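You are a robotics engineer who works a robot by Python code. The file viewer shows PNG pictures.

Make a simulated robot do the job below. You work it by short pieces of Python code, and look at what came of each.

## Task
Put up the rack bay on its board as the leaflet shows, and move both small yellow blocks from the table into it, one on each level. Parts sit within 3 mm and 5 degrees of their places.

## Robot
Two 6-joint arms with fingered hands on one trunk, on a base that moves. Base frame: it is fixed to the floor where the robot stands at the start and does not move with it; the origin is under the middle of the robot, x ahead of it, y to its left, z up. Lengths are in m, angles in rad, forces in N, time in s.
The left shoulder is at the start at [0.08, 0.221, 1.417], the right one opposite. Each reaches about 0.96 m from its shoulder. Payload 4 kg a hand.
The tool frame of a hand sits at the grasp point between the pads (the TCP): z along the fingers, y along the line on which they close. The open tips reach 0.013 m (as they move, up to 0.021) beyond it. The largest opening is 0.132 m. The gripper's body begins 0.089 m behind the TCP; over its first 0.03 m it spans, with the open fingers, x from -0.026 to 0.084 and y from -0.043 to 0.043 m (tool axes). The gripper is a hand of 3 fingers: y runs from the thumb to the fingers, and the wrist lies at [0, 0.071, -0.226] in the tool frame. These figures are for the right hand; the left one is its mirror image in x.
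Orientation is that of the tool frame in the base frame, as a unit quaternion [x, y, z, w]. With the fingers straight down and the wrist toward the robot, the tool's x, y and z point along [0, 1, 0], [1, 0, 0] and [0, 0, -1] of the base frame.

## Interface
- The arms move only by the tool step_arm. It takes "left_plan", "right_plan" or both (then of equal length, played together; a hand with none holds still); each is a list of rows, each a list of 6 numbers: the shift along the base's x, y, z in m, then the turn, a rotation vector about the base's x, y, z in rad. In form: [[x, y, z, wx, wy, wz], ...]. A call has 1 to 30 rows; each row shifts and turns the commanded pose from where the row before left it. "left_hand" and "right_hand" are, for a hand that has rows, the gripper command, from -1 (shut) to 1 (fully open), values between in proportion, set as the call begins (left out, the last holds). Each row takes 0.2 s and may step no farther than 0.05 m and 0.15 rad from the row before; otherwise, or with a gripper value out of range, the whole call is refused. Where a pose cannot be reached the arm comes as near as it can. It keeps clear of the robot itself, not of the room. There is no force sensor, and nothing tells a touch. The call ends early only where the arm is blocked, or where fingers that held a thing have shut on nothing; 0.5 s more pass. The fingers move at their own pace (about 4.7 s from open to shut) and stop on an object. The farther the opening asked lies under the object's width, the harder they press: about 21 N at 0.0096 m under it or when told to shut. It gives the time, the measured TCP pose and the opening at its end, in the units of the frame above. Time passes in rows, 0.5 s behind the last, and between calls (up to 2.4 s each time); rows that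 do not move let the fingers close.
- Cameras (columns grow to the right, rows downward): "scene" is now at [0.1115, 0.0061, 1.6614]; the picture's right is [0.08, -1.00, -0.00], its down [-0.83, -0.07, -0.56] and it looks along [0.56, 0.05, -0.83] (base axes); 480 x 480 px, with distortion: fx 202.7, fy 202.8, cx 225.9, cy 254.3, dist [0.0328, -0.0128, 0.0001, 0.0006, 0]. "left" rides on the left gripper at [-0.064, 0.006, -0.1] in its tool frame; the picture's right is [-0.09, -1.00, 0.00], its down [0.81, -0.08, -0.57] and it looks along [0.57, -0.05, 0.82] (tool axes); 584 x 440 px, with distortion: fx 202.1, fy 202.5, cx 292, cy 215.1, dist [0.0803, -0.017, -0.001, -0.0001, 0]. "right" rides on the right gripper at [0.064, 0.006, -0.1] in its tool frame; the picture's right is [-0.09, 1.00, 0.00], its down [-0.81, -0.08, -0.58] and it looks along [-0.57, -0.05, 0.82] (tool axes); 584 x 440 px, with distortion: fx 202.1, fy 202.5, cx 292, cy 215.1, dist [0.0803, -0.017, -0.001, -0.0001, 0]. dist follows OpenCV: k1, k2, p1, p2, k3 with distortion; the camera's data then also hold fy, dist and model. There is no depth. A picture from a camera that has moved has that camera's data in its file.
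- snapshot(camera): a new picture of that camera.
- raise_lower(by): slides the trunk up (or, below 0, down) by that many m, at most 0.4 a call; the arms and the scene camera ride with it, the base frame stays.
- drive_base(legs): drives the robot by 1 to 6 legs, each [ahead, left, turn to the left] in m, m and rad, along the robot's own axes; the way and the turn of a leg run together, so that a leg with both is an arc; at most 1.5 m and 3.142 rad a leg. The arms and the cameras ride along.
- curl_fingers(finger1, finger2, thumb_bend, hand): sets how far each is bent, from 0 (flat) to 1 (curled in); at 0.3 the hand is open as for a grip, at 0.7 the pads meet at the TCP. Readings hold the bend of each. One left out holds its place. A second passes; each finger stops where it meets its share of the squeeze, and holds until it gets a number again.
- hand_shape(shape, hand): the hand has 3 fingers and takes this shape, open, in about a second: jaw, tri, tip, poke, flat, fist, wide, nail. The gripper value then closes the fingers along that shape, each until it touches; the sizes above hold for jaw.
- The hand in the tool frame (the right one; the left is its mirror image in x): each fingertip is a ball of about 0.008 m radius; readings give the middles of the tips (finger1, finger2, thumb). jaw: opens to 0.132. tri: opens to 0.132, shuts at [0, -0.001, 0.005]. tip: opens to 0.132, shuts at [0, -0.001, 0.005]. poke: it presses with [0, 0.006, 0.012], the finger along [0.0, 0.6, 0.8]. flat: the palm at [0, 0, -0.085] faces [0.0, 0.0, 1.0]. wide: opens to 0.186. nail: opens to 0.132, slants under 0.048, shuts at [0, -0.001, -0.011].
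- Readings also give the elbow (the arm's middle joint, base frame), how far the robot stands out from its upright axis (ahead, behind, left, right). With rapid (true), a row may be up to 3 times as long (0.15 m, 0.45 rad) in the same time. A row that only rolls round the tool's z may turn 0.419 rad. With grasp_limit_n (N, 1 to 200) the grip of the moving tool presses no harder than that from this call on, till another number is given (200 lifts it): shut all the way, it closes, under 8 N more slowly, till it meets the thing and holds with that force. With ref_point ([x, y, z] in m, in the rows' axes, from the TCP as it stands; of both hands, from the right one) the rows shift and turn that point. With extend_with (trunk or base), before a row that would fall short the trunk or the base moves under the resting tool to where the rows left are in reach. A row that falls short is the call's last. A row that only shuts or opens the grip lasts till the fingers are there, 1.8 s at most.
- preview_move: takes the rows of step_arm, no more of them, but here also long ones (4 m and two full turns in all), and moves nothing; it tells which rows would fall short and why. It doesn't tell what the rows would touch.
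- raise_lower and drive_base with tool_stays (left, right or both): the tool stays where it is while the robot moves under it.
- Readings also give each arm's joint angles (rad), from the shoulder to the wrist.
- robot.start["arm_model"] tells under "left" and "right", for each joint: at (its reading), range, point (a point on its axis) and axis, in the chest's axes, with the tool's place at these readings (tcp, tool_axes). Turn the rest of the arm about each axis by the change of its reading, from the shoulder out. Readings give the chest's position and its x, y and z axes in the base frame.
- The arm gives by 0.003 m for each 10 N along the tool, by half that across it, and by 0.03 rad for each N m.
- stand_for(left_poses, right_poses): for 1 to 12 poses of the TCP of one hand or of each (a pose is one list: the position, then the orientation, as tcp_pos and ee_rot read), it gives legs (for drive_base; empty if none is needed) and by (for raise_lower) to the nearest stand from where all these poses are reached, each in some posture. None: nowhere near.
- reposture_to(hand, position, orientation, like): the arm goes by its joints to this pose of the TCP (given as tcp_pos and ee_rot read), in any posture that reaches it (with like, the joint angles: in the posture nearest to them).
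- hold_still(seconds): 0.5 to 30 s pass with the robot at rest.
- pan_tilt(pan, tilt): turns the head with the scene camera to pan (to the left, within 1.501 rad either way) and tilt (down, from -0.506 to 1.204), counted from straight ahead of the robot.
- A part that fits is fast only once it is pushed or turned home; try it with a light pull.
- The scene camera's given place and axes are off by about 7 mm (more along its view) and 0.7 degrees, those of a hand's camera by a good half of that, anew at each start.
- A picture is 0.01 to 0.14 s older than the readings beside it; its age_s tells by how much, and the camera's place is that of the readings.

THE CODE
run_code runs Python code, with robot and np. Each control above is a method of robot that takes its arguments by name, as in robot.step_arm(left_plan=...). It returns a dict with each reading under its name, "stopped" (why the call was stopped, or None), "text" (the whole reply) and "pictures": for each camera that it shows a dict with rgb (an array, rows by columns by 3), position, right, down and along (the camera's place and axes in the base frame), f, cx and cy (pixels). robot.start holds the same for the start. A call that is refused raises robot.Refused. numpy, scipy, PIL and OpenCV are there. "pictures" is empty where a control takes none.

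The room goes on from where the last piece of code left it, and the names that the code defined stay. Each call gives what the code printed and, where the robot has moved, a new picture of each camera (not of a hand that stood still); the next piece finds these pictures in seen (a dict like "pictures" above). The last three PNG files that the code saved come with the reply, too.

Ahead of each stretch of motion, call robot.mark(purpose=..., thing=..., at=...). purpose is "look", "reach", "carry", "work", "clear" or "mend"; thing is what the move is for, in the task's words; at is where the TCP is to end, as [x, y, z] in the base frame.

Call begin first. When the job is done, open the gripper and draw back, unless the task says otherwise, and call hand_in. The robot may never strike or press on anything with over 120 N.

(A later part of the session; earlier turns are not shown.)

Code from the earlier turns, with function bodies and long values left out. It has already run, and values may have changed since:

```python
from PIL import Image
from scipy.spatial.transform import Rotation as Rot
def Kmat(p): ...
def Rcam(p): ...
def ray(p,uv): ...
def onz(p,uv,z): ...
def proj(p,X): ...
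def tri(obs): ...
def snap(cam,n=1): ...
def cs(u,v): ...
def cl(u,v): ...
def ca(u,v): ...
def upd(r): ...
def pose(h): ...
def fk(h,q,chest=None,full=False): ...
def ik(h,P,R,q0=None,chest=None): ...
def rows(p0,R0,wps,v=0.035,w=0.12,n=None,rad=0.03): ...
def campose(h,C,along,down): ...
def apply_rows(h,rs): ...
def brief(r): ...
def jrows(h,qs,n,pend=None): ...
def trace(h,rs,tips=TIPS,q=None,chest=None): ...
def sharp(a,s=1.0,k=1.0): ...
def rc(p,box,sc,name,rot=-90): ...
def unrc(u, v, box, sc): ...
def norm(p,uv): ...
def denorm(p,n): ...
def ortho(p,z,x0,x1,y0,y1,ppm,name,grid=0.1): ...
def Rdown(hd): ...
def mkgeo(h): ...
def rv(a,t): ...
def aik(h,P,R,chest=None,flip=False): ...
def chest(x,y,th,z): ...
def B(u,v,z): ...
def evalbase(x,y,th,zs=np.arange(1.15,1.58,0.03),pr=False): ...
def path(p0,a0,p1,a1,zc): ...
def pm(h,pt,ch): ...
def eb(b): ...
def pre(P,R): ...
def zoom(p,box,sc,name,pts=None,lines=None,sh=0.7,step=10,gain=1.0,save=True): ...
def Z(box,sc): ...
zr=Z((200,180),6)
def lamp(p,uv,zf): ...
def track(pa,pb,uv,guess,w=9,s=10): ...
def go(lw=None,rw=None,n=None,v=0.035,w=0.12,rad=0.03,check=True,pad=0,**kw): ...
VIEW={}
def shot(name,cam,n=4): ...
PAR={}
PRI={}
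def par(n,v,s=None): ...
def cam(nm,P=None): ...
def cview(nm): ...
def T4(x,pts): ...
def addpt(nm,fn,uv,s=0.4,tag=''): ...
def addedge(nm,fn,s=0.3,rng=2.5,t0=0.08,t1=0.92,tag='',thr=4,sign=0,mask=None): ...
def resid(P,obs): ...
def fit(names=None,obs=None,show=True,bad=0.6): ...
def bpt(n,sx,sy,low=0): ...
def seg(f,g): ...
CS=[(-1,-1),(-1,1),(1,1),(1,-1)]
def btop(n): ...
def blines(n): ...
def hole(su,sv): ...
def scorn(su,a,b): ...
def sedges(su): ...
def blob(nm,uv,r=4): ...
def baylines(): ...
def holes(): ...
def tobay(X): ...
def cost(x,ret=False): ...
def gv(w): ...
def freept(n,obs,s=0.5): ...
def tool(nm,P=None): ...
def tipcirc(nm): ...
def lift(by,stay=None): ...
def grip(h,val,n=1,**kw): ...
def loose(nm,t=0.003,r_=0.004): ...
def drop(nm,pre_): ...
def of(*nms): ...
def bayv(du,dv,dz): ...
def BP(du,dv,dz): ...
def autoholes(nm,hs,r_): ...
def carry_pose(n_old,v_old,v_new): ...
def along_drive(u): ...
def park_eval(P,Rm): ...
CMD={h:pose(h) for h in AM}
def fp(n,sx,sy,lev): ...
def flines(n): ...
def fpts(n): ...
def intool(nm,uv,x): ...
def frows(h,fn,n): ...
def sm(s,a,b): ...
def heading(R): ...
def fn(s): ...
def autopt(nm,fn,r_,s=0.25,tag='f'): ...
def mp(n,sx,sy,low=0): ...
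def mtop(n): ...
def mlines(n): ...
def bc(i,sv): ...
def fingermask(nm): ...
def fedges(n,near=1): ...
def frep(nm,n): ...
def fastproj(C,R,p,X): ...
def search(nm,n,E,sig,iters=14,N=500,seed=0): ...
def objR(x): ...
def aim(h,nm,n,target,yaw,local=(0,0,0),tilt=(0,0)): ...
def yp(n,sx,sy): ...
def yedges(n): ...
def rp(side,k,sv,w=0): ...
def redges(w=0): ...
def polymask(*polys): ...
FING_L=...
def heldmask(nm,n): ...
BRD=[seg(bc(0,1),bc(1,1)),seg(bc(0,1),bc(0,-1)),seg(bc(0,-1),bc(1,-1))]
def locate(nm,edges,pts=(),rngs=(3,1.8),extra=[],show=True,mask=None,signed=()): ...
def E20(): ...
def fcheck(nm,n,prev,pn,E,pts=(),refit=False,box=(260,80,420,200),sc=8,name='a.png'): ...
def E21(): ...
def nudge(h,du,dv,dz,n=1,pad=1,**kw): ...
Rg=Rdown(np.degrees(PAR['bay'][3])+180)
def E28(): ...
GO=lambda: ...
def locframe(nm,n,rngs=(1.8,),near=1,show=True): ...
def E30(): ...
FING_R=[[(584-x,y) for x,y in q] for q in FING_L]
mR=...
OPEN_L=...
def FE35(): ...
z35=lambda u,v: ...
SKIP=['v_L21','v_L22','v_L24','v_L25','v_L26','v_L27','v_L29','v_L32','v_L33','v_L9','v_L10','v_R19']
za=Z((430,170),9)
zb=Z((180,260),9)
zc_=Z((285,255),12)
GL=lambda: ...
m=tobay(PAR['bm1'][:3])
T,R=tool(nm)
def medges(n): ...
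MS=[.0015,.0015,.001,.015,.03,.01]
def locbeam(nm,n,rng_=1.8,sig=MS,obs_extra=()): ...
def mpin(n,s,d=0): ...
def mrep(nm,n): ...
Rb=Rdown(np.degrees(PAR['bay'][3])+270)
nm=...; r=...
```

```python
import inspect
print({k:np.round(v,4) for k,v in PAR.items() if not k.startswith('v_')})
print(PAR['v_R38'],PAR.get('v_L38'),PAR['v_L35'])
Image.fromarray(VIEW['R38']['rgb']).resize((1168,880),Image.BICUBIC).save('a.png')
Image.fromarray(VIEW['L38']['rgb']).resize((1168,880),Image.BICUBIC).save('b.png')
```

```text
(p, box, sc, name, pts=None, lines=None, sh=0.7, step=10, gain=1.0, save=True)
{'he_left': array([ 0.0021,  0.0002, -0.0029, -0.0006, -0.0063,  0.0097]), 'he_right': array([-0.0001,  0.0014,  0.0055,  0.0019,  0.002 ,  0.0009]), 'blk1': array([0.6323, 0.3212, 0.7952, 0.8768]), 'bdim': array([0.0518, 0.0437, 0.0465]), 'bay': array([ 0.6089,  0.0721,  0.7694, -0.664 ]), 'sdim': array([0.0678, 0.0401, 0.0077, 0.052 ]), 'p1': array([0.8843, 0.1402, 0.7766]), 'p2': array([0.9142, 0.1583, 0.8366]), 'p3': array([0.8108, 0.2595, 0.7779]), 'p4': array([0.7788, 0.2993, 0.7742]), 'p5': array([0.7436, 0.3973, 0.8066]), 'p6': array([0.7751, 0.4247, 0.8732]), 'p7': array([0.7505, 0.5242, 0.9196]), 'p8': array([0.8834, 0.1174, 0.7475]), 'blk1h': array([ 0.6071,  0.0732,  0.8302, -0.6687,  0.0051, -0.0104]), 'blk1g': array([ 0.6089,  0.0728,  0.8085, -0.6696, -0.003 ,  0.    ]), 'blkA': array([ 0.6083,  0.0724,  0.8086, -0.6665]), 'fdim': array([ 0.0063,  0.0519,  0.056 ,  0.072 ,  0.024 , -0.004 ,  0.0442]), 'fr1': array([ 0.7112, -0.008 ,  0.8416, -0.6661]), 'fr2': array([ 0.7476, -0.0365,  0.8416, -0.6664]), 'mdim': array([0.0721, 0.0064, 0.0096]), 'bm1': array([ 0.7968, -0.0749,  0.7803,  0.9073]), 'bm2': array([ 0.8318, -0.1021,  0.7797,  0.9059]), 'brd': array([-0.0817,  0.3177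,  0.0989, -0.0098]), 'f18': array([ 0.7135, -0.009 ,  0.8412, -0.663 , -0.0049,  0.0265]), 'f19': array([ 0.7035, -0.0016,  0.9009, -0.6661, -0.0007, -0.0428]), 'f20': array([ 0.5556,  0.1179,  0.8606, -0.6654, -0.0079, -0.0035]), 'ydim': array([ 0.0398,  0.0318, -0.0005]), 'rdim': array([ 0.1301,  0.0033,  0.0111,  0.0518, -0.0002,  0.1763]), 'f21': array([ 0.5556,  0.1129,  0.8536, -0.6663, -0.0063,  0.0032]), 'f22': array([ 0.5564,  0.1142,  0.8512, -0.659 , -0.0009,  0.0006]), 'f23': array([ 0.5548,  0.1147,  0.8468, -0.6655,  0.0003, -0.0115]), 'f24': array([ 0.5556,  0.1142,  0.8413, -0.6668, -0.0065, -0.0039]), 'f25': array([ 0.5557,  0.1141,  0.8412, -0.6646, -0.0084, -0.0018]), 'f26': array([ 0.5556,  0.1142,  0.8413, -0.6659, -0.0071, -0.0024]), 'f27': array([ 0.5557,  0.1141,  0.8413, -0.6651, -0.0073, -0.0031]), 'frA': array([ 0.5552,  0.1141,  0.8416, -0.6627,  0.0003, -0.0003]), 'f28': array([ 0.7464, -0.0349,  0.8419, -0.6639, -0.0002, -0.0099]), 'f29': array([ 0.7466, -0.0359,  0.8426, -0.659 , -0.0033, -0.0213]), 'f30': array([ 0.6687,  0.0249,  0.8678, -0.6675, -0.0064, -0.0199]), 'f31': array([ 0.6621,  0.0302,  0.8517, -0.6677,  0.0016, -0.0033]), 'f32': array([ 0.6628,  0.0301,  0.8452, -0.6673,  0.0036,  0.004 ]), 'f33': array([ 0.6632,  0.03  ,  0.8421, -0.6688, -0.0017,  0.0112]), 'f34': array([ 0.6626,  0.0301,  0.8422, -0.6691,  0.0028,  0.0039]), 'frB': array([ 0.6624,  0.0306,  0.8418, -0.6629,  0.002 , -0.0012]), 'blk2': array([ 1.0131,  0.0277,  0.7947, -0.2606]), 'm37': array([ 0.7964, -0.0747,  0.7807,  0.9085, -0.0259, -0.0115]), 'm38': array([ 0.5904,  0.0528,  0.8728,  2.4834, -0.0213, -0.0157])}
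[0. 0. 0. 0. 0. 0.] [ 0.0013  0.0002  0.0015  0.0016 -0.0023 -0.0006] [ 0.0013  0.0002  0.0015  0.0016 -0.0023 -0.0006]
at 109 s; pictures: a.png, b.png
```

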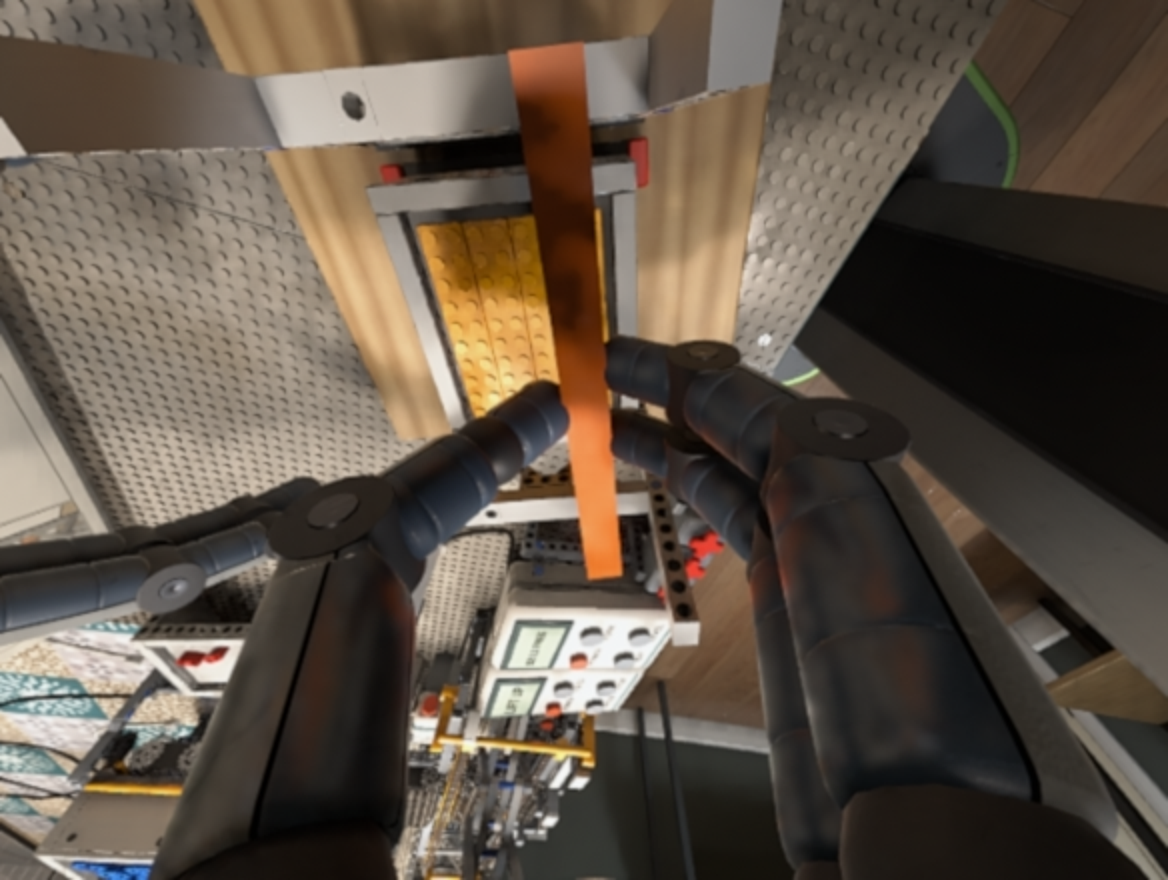

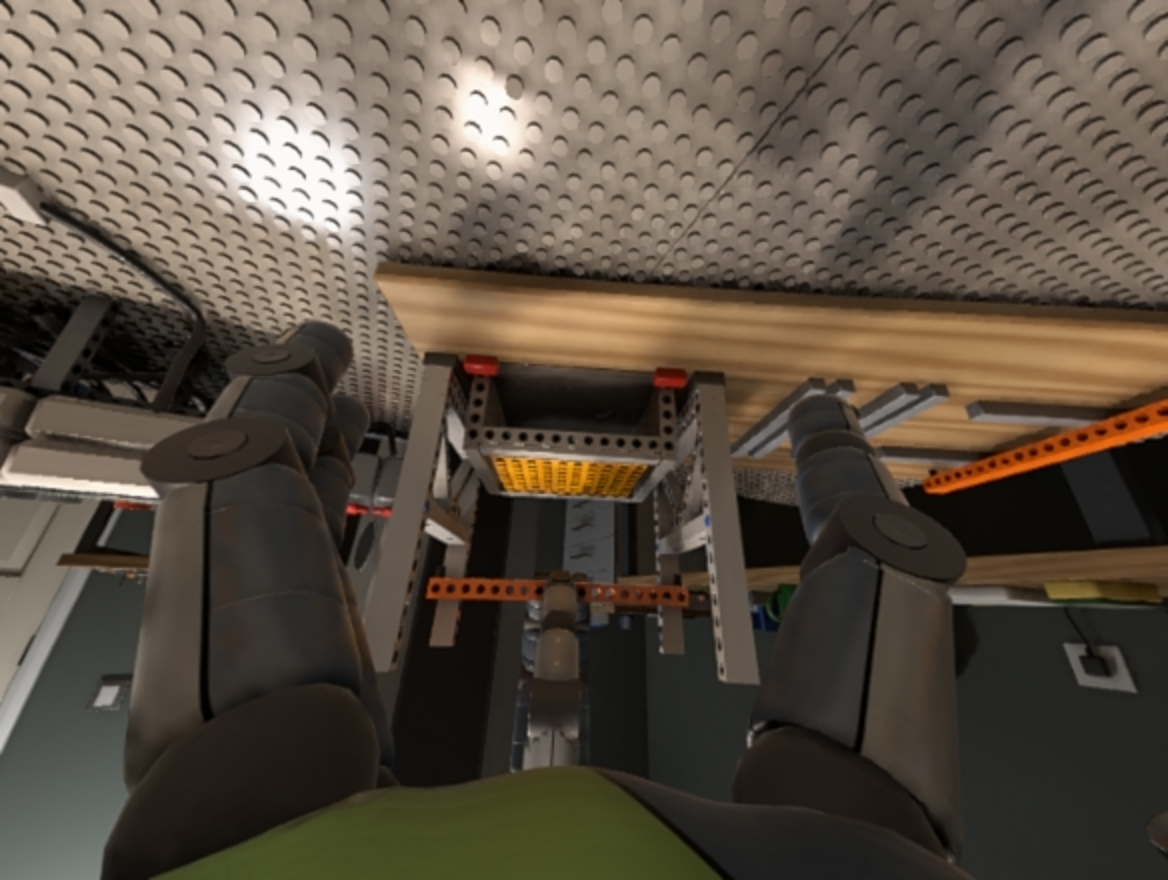

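```python
nm='R38'; loose(nm); drop(nm,'')
hB=fp('frB',0,1,'hole'); hA=fp('frA',0,1,'hole')
print(blob(nm,(176.3,52.5),7),blob(nm,(245.4,256.6),3))
addpt(nm,hB,(176.0,52.3),0.5,'h'); addpt(nm,hA,(245.4,256.6),0.5,'h')
fit(names=['v_'+nm],obs=of(nm))
L=[e(PAR) for e in btop('blkA')+yedges('blkA')]+flines('frA')+flines('frB')
zoom(cview(nm),(100,0,400,150),4,'a.png',pts=[hB(PAR),fp('frB',0,-1,'hole')(PAR)],lines=L)
zoom(cview(nm),(200,150,360,310),6,'b.png',pts=[hA(PAR),fp('frA',0,-1,'hole')(PAR)],lines=L);
```

```text
[176.4479  53.2678] [245.1189 256.6318]
v_R38 [ 2.5  1.9 -1.6  0.1 -0.7 -0.9] +- [0.7 0.5 0.7 3.9 3.8 2.9]
cost 1.5 bad: []
at 109 s; pictures: a.png, b.png
```

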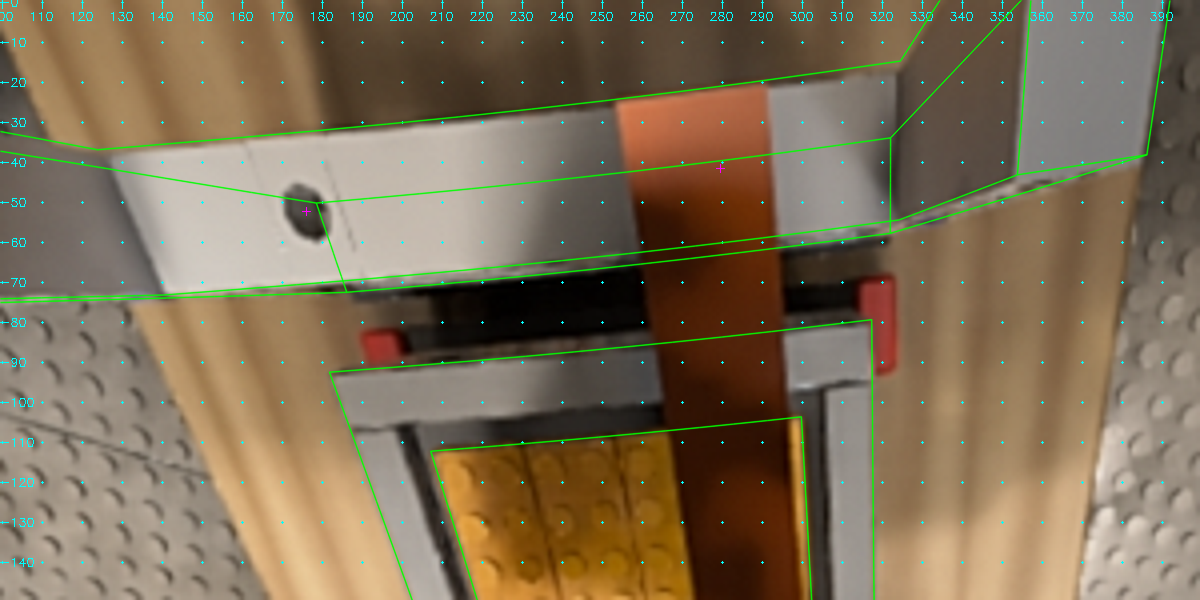

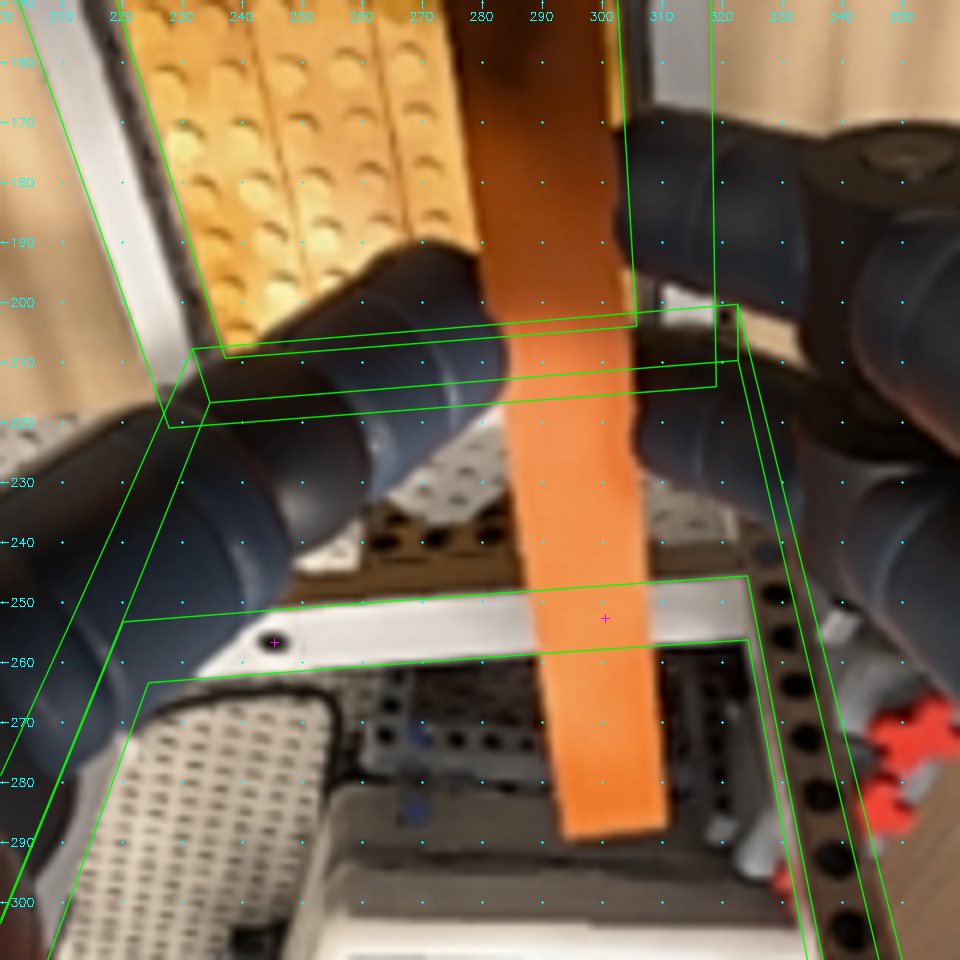

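```python
print(PRI['fdim'])
def beammask(nm,n):
    q=proj(cview(nm),np.array([mp(n,*c)(PAR) for c in CS])); c=q.mean(0)
    return polymask(*FING_R,q) if isinstance(FING_R,(list,tuple)) and np.ndim(FING_R[0])==2 else polymask(FING_R,q)
print(FING_R)
def RE38():
    E=[]
    for n_ in ('frA','frB'):
        E+=[seg(fp(n_,s,1,'rung'),fp(n_,s,-1,'rung')) for s in (-1,1)]
    E+=[seg(fp('frB',-1,s,'rung'),fp('frB',1,s,'rung')) for s in (-1,1)]
    E+=[seg(fp('frA',-1,-1,'rung'),fp('frA',1,-1,'rung'))]
    E+=[seg(fp('frB',-1,-1,'topi'),fp('frB',1,-1,'topi')),seg(fp('frB',-1,-1,'top'),fp('frB',1,-1,'top'))]
    return E
PAR['m38']=carry_pose('m37','R37','R38')
mk=beammask('R38','m38')
locate('R38',RE38()+btop('blkA')+yedges('blkA'),rngs=(3,1.8),mask=mk)
PAR['m38']=carry_pose('m37','R37','R38'); mrep('R38','m38')
print(locbeam('R38','m38',sig=[.0003,.0003,.0003,.003,.003,.003])); mrep('R38','m38')
L=[e(PAR) for e in btop('blkA')+yedges('blkA')+RE38()]+mlines('m38')
zoom(cview(nm),(100,0,400,150),4,'a.png',pts=[hB(PAR),fp('frB',0,-1,'hole')(PAR)],lines=L)
zoom(cview(nm),(200,150,360,310),6,'b.png',pts=[hA(PAR),fp('frA',0,-1,'hole')(PAR)],lines=L);
zoom(cview('L38'),(195,235,375,335),7,'c.png',pts=[fp(n_,0,s,'hole')(PAR) for n_ in('frA','frB') for s in (-1,1)]+[mpin('m38',s,d)(PAR) for s in (-1,1) for d in (0,.007)],lines=mlines('m38'),gain=1.5);
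print(tobay([fp(n_,0,s,'hole')(PAR) for n_ in('frA','frB') for s in (-1,1)]))
```

```text
(array([ 0.0078,  0.052 ,  0.062 ,  0.072 ,  0.024 , -0.004 ,  0.044 ]), array([0.004, 0.004, 0.004, 0.004, 0.004, 0.004, 0.004]))
[[(301, 168), (334, 173), (362, 174), (369, 186), (394, 199), (431, 205), (449, 260), (499, 360), (544, 440), (324, 440), (359, 262), (301, 232)], [(287, 190), (268, 190), (239, 207), (204, 232), (156, 240), (114, 440), (234, 440), (219, 272), (259, 235), (287, 215)]]
v_R38 [ 2.3  2.6 -0.4 -7.1 -3.6 -1.1] +- [0.1 0.2 0.2 1.8 1.  1.3]
cost 98.2 bad: [('R38', 'h', 0.8), ('R38', 'loc4', 0.9), ('R38', 'loc6', 1.2), ('R38', 'loc14', 0.7)]
m38 rel bay [ -1.7652 -23.4107 102.4968] yaw 180.27 roll,pitch [-1.0218 -0.4886] in tool [ 0.0571  0.569  -1.562 ]
pin roots [[ 66.1489 -22.9168  92.3207]
 [-69.8446 -23.5631  93.4804]] tool [ -1.8144 -22.8487 100.932 ] cmd [  0. -24. 104.]
m38 [ 593.6   54.7  870.7 2483.2  -28.1  -32.4] +- [ 0.1  0.1  0.3  0.9 24.7  5.4]
cost 13.0 bad: []
5.8507719225375725
m38 rel bay [ -1.3131 -23.123  101.313 ] yaw 180.32 roll,pitch [-1.6076 -1.8557] in tool [ 0.5033  0.2756 -0.3774]
pin roots [[ 66.3377 -22.4466  89.5221]
 [-69.5885 -23.2645  93.9254]] tool [ -1.8144 -22.8487 100.932 ] cmd [  0. -24. 104.]
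[[-68.0789 -23.9824  72.2087]
 [-68.1393  23.9966  72.2248]
 [ 67.8038 -23.7025  72.3438]
 [ 67.7513  24.2764  72.4383]]
at 109 s; pictures: a.png, b.png, c.png
```

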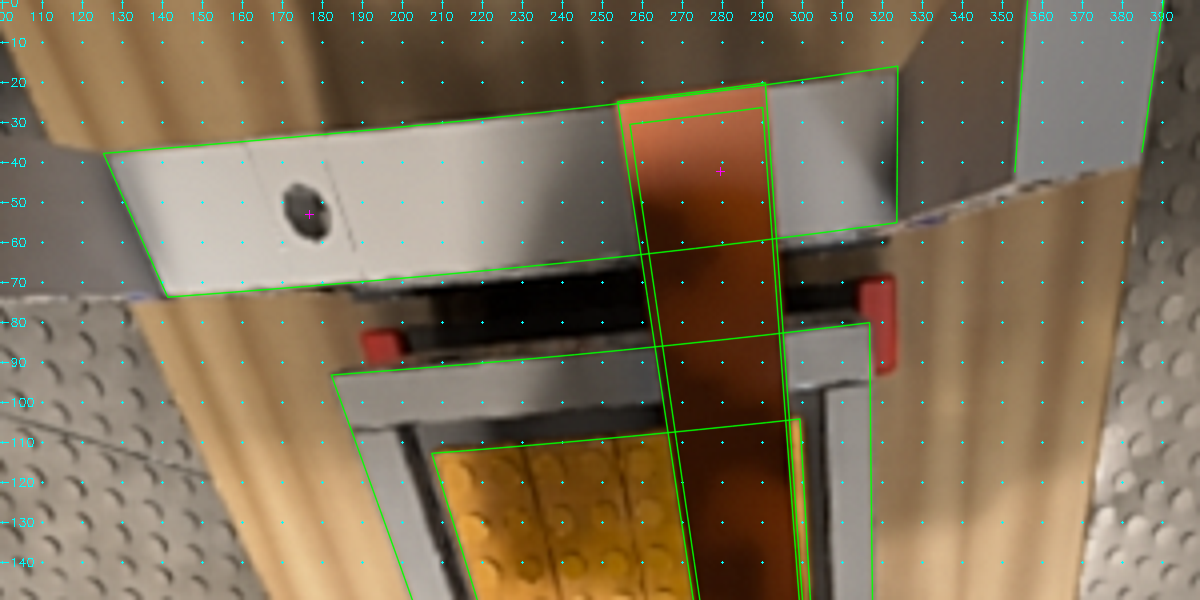

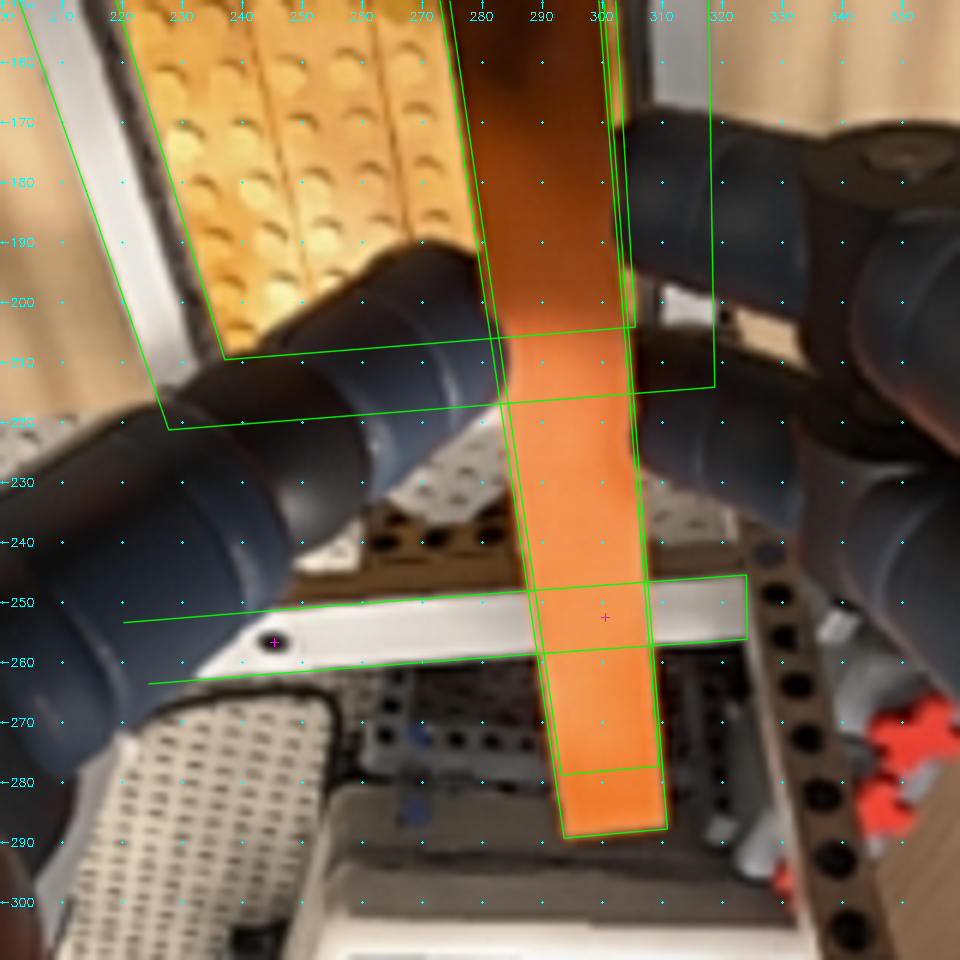

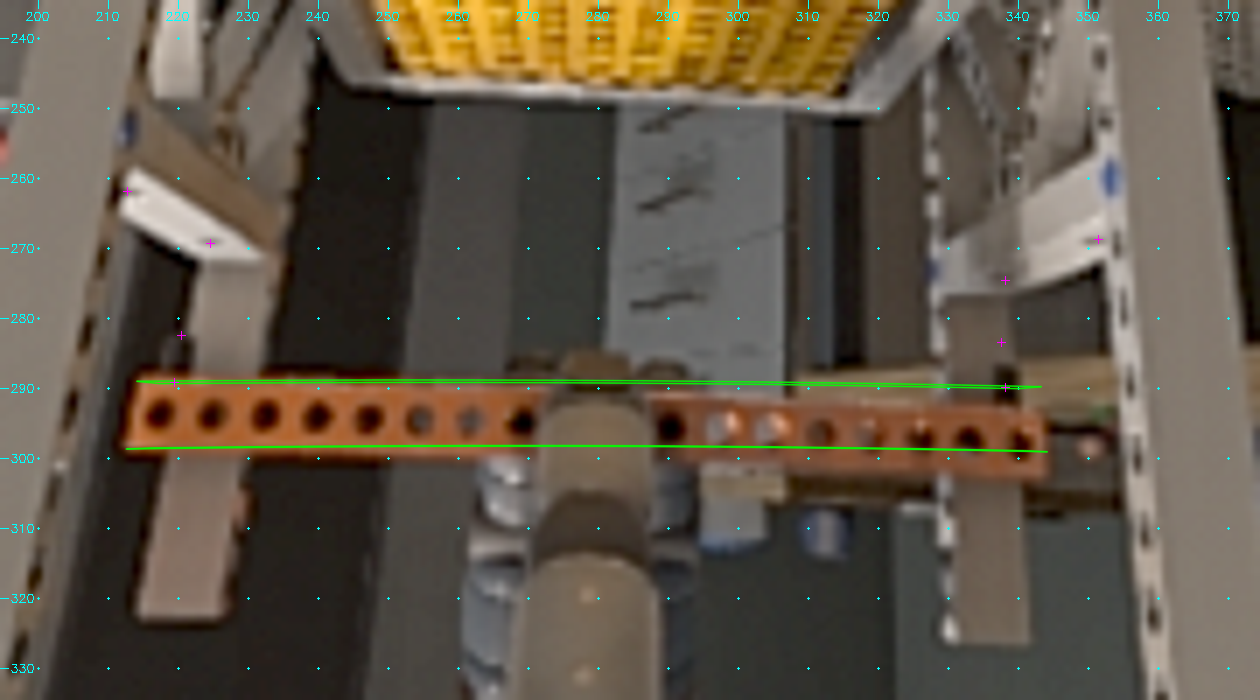

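```python
def mside(n):
    # side face toward +v (local -y as the beam is turned 180 deg) 
    sy=-1 if np.cos(PAR[n][3]-PAR['bay'][3])<0 else 1
    t=seg(mp(n,-1,sy),mp(n,1,sy)); b=seg(mp(n,-1,sy,1),mp(n,1,sy,1))
    return [(t,.02,.2),(t,.2,.36),(t,.64,.8),(t,.8,.98),(b,.07,.2),(b,.2,.38),(b,.62,.8),(b,.8,.93),(seg(mp(n,-1,sy),mp(n,-1,sy,1)),.2,.8),(seg(mp(n,1,sy),mp(n,1,sy,1)),.2,.8)]
def beamLR(nR,nL,n,extra=[],rngs=(4,2,1.5)):
    for rg_ in rngs:
        drop(nL,'fr')
        for i,(e,a,b_) in enumerate(mside(n)): addedge(nL,e,tag='fr%d'%i,rng=rg_ if i<8 else min(rg_,2),t0=a,t1=b_)
        PRI[n]=(PAR[n].copy(),np.array([.01]*3+[.1,.02,.05]))
        fit(names=[n]+extra,obs=[o for o in of(nR,nL) if o[5].startswith('fr')],show=rg_==rngs[-1])
    mrep(nR,n)
PAR['m38']=carry_pose('m37','R37','R38')
print(PRI['mdim'])
beamLR('R38','L38','m38',rngs=(2,1.5,1.5))
zoom(cview('L38'),(195,235,375,335),7,'c.png',pts=[fp(n_,0,s,'hole')(PAR) for n_ in('frA','frB') for s in (-1,1)]+[mpin('m38',s,d)(PAR) for s in (-1,1) for d in (0,.007)],lines=[e[0](PAR) for e in mside('m38')]+[e(PAR) for e in FE35()],gain=1.5);
zoom(cview('L38'),(195,235,375,335),7,'b.png',gain=1.8);
```

```text
(array([0.0721, 0.0064, 0.0096]), array([0.003, 0.003, 0.003]))
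m38 [ 593.1   54.9  872.4 2482.2  -62.5   -3. ] +- [ 0.   0.   0.1  0.8 14.4  1.3]
cost 106.4 bad: [('R38', 'fr3', 0.6), ('L38', 'fr6', 0.7)]
m38 [ 593.1   54.9  872.3 2482.2  -75.    -3.5] +- [ 0.   0.   0.1  0.8 14.4  1.3]
cost 104.4 bad: [('R38', 'fr3', 0.6), ('L38', 'fr6', 0.7), ('L38', 'fr7', 0.6)]
m38 rel bay [ -1.8223 -23.2325 102.9222] yaw 180.26 roll,pitch [-4.2947 -0.2018] in tool [ 0.0019  0.3927 -1.9885]
pin roots [[ 66.1394 -22.1911  93.1119]
 [-69.8582 -22.8367  93.5904]] tool [ -1.8144 -22.8487 100.932 ] cmd [  0. -24. 104.]
at 109 s; pictures: c.png, b.png
```

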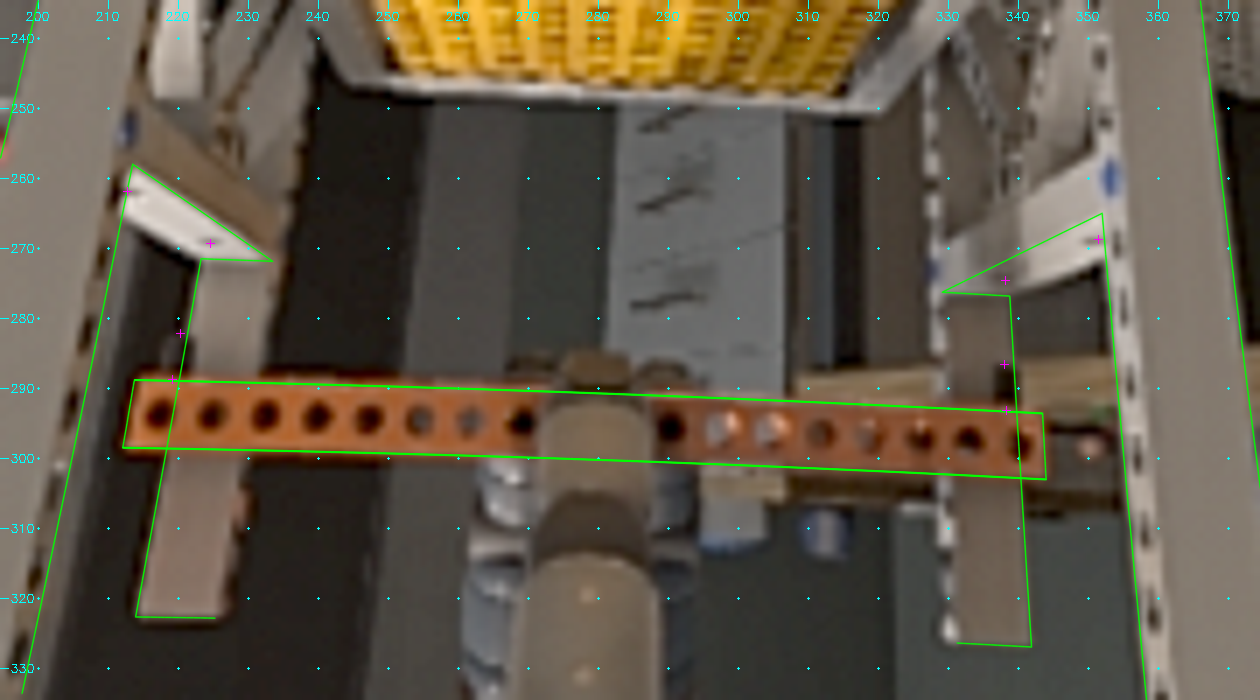

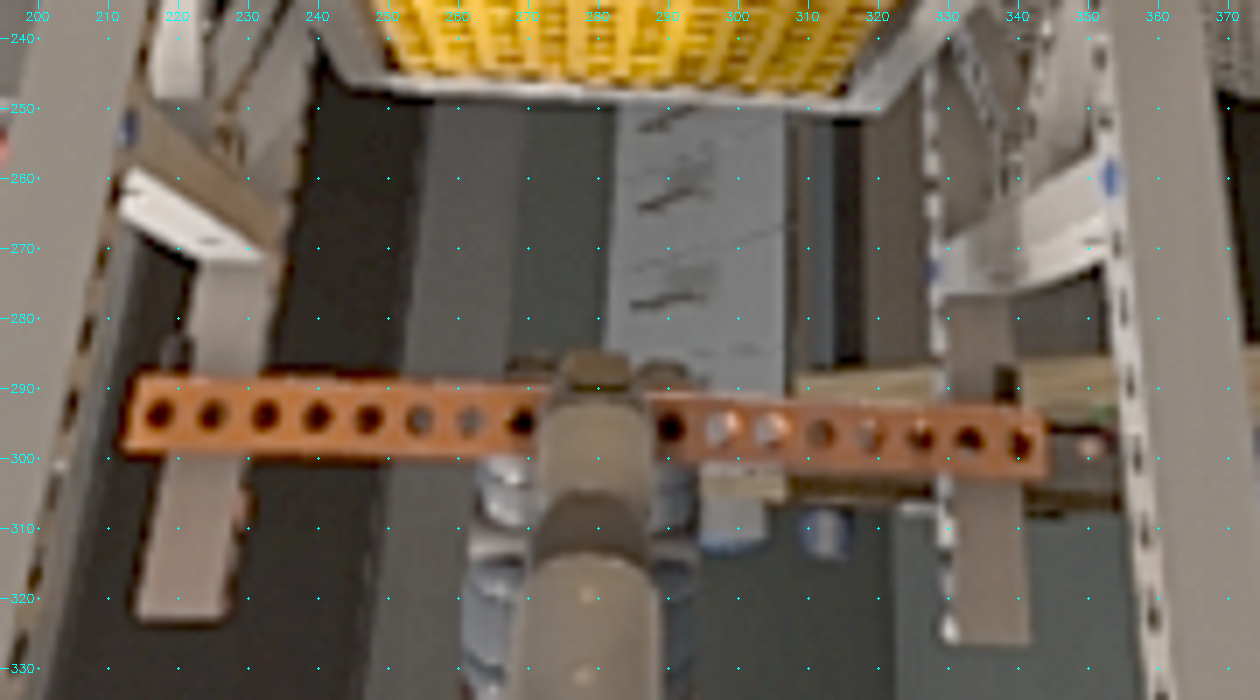

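```python
def look_beam(k,kp,extraE=[],holes=(1,),show=True):
    nR,nL,n='R%d'%k,'L%d'%k,'m%d'%k
    shot(nR,'right'); shot(nL,'left'); loose(nR); cam(nL); PAR['v_'+nL]=PAR['v_L35'].copy(); PAR['v_'+nR]=PAR['v_R%d'%kp].copy()
    refit_beam(k,kp,extraE,holes,show)
def refit_beam(k,kp,extraE=[],holes=(1,),show=True):
    nR,nL,n='R%d'%k,'L%d'%k,'m%d'%k
    PAR[n]=carry_pose('m%d'%kp,'R%d'%kp,nR); PRI[n]=(PAR[n].copy(),np.array([.01]*3+[.1,.01,.05]))
    locate(nR,RE38()+btop('blkA')+yedges('blkA')+extraE,pts=[(fp('frB',0,s,'hole'),10) for s in holes]+[(fp('frA',0,s,'hole'),3.6) for s in holes],rngs=(4,2.5,1.8),mask=beammask(nR,n))
    PAR[n]=carry_pose('m%d'%kp,'R%d'%kp,nR); PAR[n][4]=0
    for rg_ in (3,2,1.5):
        drop(nR,'fr'); drop(nL,'fr')
        for i,(e,a,b_) in enumerate(medges(n)): addedge(nR,e,tag='fr%d'%i,rng=rg_,t0=a,t1=b_)
        for i,(e,a,b_) in enumerate(mside(n)): addedge(nL,e,tag='fr%d'%i,rng=rg_ if i<8 else min(rg_,2),t0=a,t1=b_)
        x=PAR[n].copy(); x[4]=0; PRI[n]=(x,np.array([.01]*3+[.1,.005,.05]))
        fit(names=[n],obs=[o for o in of(nR,nL) if o[5].startswith('fr')],show=rg_==1.5)
    mrep(nR,n)
    if show:
        H=[fp(n_,0,s,'hole')(PAR) for n_ in('frA','frB') for s in (-1,1)]
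        zoom(cview(nR),(60,0,420,330),3,'a.png',pts=H,lines=[e(PAR) for e in RE38()+mtop(n)])
        zoom(cview(nL),(195,235,375,335),7,'b.png',gain=1.8)
        zoom(cview(nL),(195,235,375,335),7,'c.png',pts=H+[mpin(n,s,d)(PAR) for s in (-1,1) for d in (0,.007)],lines=[e[0](PAR) for e in mside(n)],gain=1.5)
robot.mark(purpose='carry',thing='orange beam (first)',at=BP(0,-24,82).tolist())
nudge('right',1.8,-0.6,-11.5,n=3,pad=1)
look_beam(39,38)
```

```text
t 110.0 stopped: None
left [0.6809, 0.165, 0.8234] [-0.421, 0.864, -0.123, -0.246] w 0.1303 q [0.34, 0.159, 0.0, 1.105, 0.841, -1.527, 1.967]
right [0.5929, 0.0512, 0.8608] [0.946, -0.325, 0.0, 0.0] w 0.011 q [-1.052, -0.049, 0.0, 1.573, -0.3, -0.88, -2.662]
chest [0.3198, -0.1478, 1.5185] base [0.3157, -0.1493, 0.224]
v_R39 [ 3.2  1.1 -1.9 -4.7 11.7  4.6] +- [0.1 0.2 0.2 1.8 1.  0.8]
cost 127.9 bad: [('R39', 'locp', 0.7), ('R39', 'loc4', 1.0), ('R39', 'loc5', 0.6), ('R39', 'loc8', 0.8)]
m39 [ 594.9   53.4  862.5 2487.2   -2.1   -2.7] +- [0.  0.  0.1 0.9 4.9 1.2]
cost 100.0 bad: [('R39', 'fr2', 0.9), ('R39', 'fr3', 1.1)]
m39 rel bay [  0.5228 -23.3396  93.1117] yaw 180.55 roll,pitch [-0.1209 -0.1526] in tool [-0.2112  0.4546 -2.8206]
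pin roots [[ 68.4936 -22.6655  83.3325]
 [-67.4996 -23.9736  83.6948]] tool [  0.7088 -22.9117  90.2851] cmd [  1.8 -24.6  92.5]
at 110 s; pictures: scene, right, a.png, b.png, c.png
```

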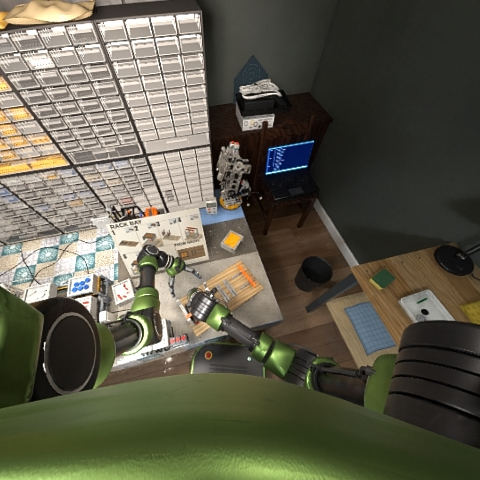

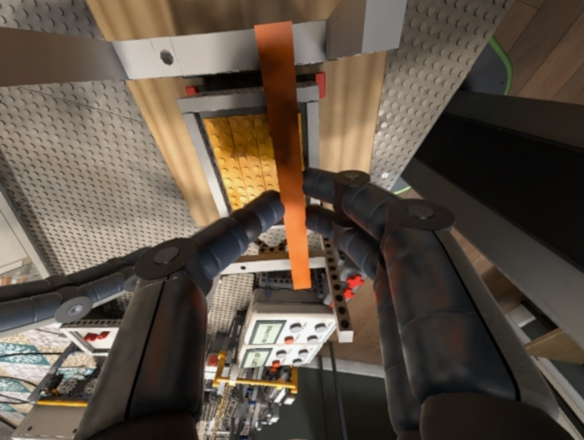

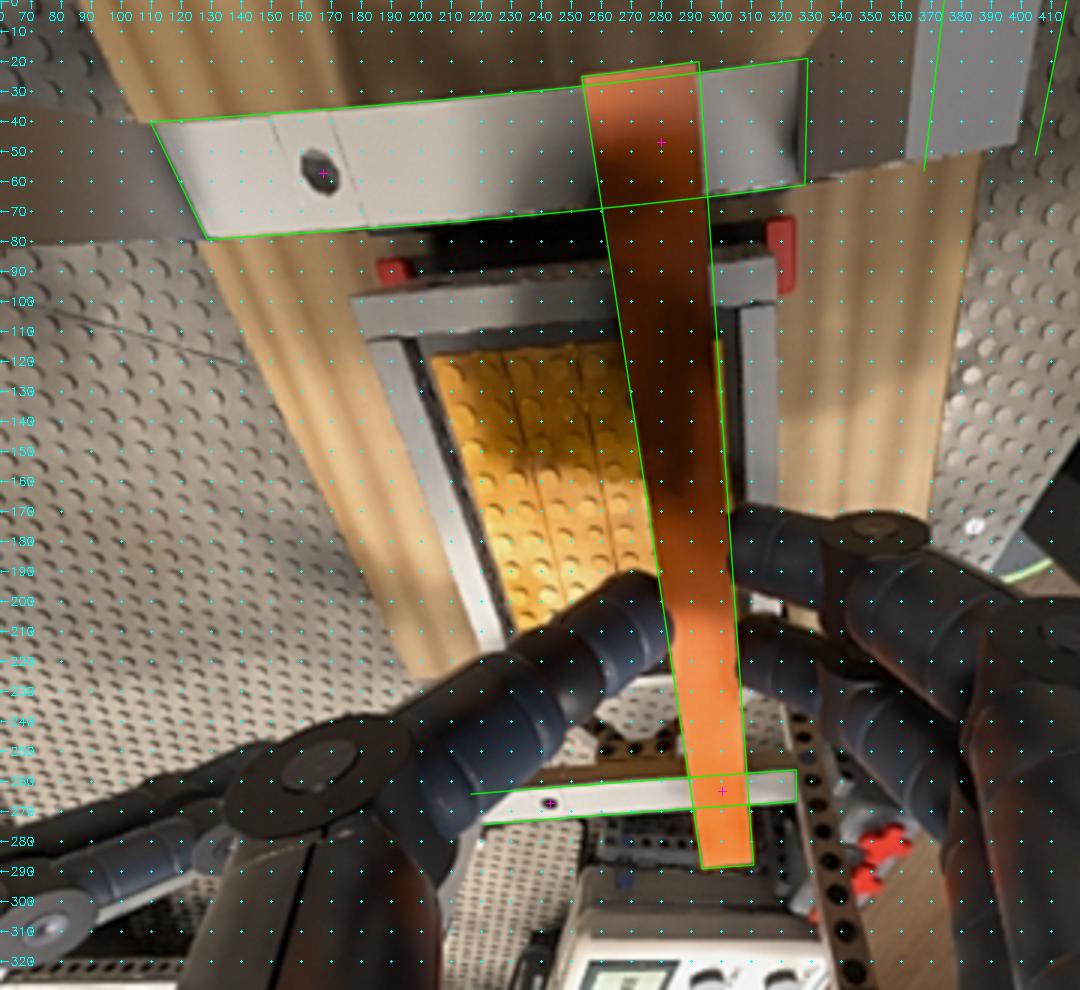

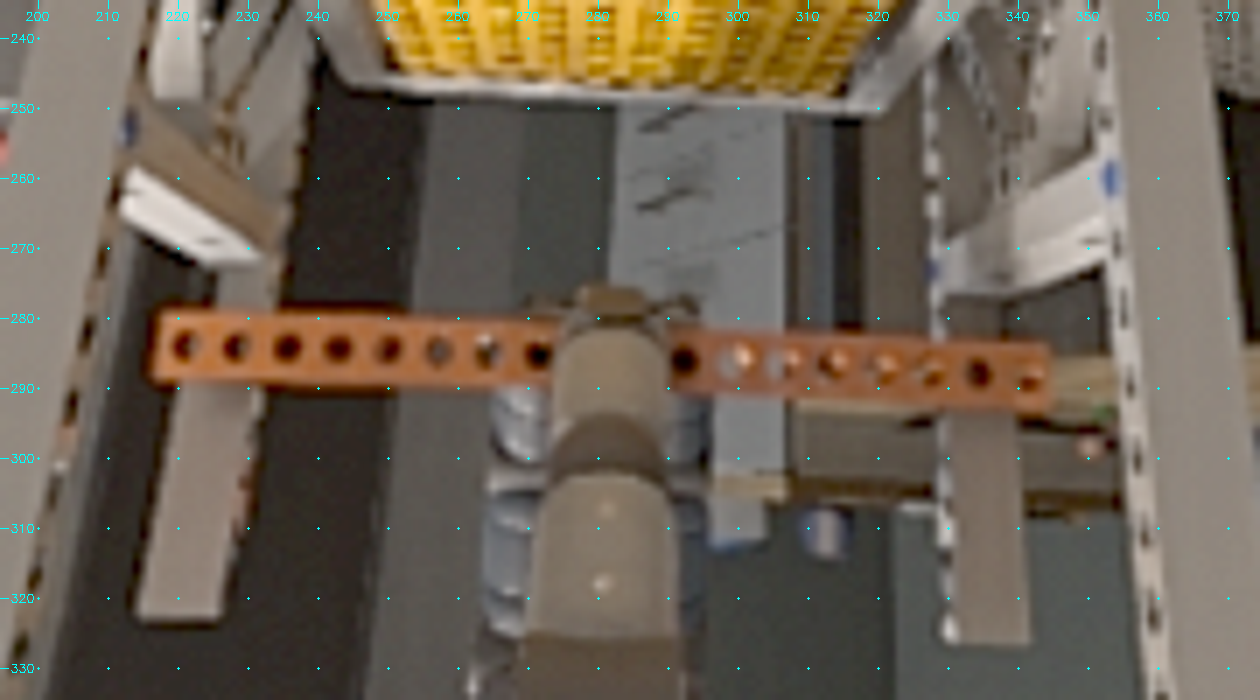

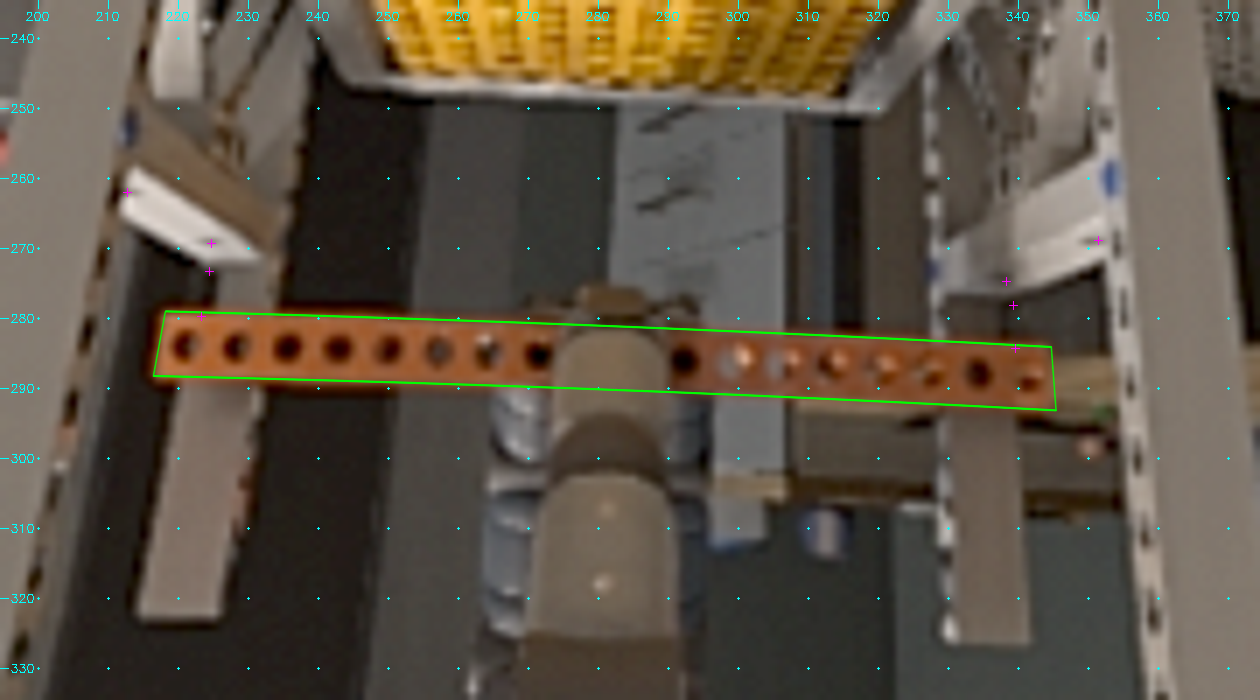

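```python
nm='R39'; drop(nm,'loc'); drop(nm,'h')
z=Z((60,0),3)
addpt(nm,fp('frB',-1,-1,'topi'),z(906,157),0.7,'h'); addpt(nm,fp('frB',-1,-1,'top'),z(1014,141),0.7,'h')
addpt(nm,hB,z(320,171),0.5,'h'); addpt(nm,hA,z(549,803),0.5,'h')
fit(names=['v_'+nm],obs=[o for o in of(nm) if o[5]=='h'])
drop(nm,'h')
refit_beam(39,38)
for o,r_ in zip(of(nm),resid(PAR,of(nm))): print(o[5],len(r_),np.round(r_.mean(),2),np.round(r_.std(),2),end=' | ')
```

```text
v_R39 [ 1.1  0.3 -1.4 -0.9  0.3  0.3] +- [0.3 0.3 0.4 3.3 2.8 2.1]
cost 2.6 bad: []
v_R39 [ 1.1  0.5 -1.  -4.  -0.4 -0.4] +- [0.1 0.2 0.1 1.5 0.9 0.8]
cost 83.5 bad: [('R39', 'loc4', 0.9), ('R39', 'loc6', 0.6)]
m39 [ 594.3   53.2  862.4 2484.3   -3.2   -2.6] +- [0.  0.  0.1 0.9 4.9 1.3]
cost 84.3 bad: [('R39', 'fr3', 0.8)]
m39 rel bay [  0.2293 -23.8775  93.0112] yaw 180.38 roll,pitch [-0.1808 -0.1475] in tool [-0.0897  0.3615 -2.4133]
pin roots [[ 68.2027 -23.3943  83.2381]
 [-67.7938 -24.3003  83.5882]] tool [  0.3212 -23.5204  90.5973] cmd [  1.8 -24.6  92.5]
locp 2 0.28 0.25 | locp 2 -0.09 0.01 | loc0 41 -0.07 0.23 | loc1 35 -0.08 0.09 | loc2 44 0.08 0.45 | loc3 45 0.1 0.21 | loc4 14 -0.73 0.56 | loc5 20 0.43 0.07 | loc6 4 0.42 0.48 | loc7 34 -0.06 0.07 | loc8 29 0.11 0.04 | loc10 56 -0.22 0.32 | loc11 38 0.15 0.33 | loc12 29 -0.38 0.24 | loc14 56 -0.45 0.28 | loc15 39 -0.29 0.29 | fr0 15 0.03 0.05 | fr1 7 0.24 0.11 | fr2 58 0.34 0.19 | fr3 8 0.47 0.61 | fr4 30 0.07 0.23 | fr5 27 0.02 0.22 | fr6 28 0.43 0.38 | fr7 59 0.52 0.14 |
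at 110 s; pictures: a.png, b.png, c.png
```

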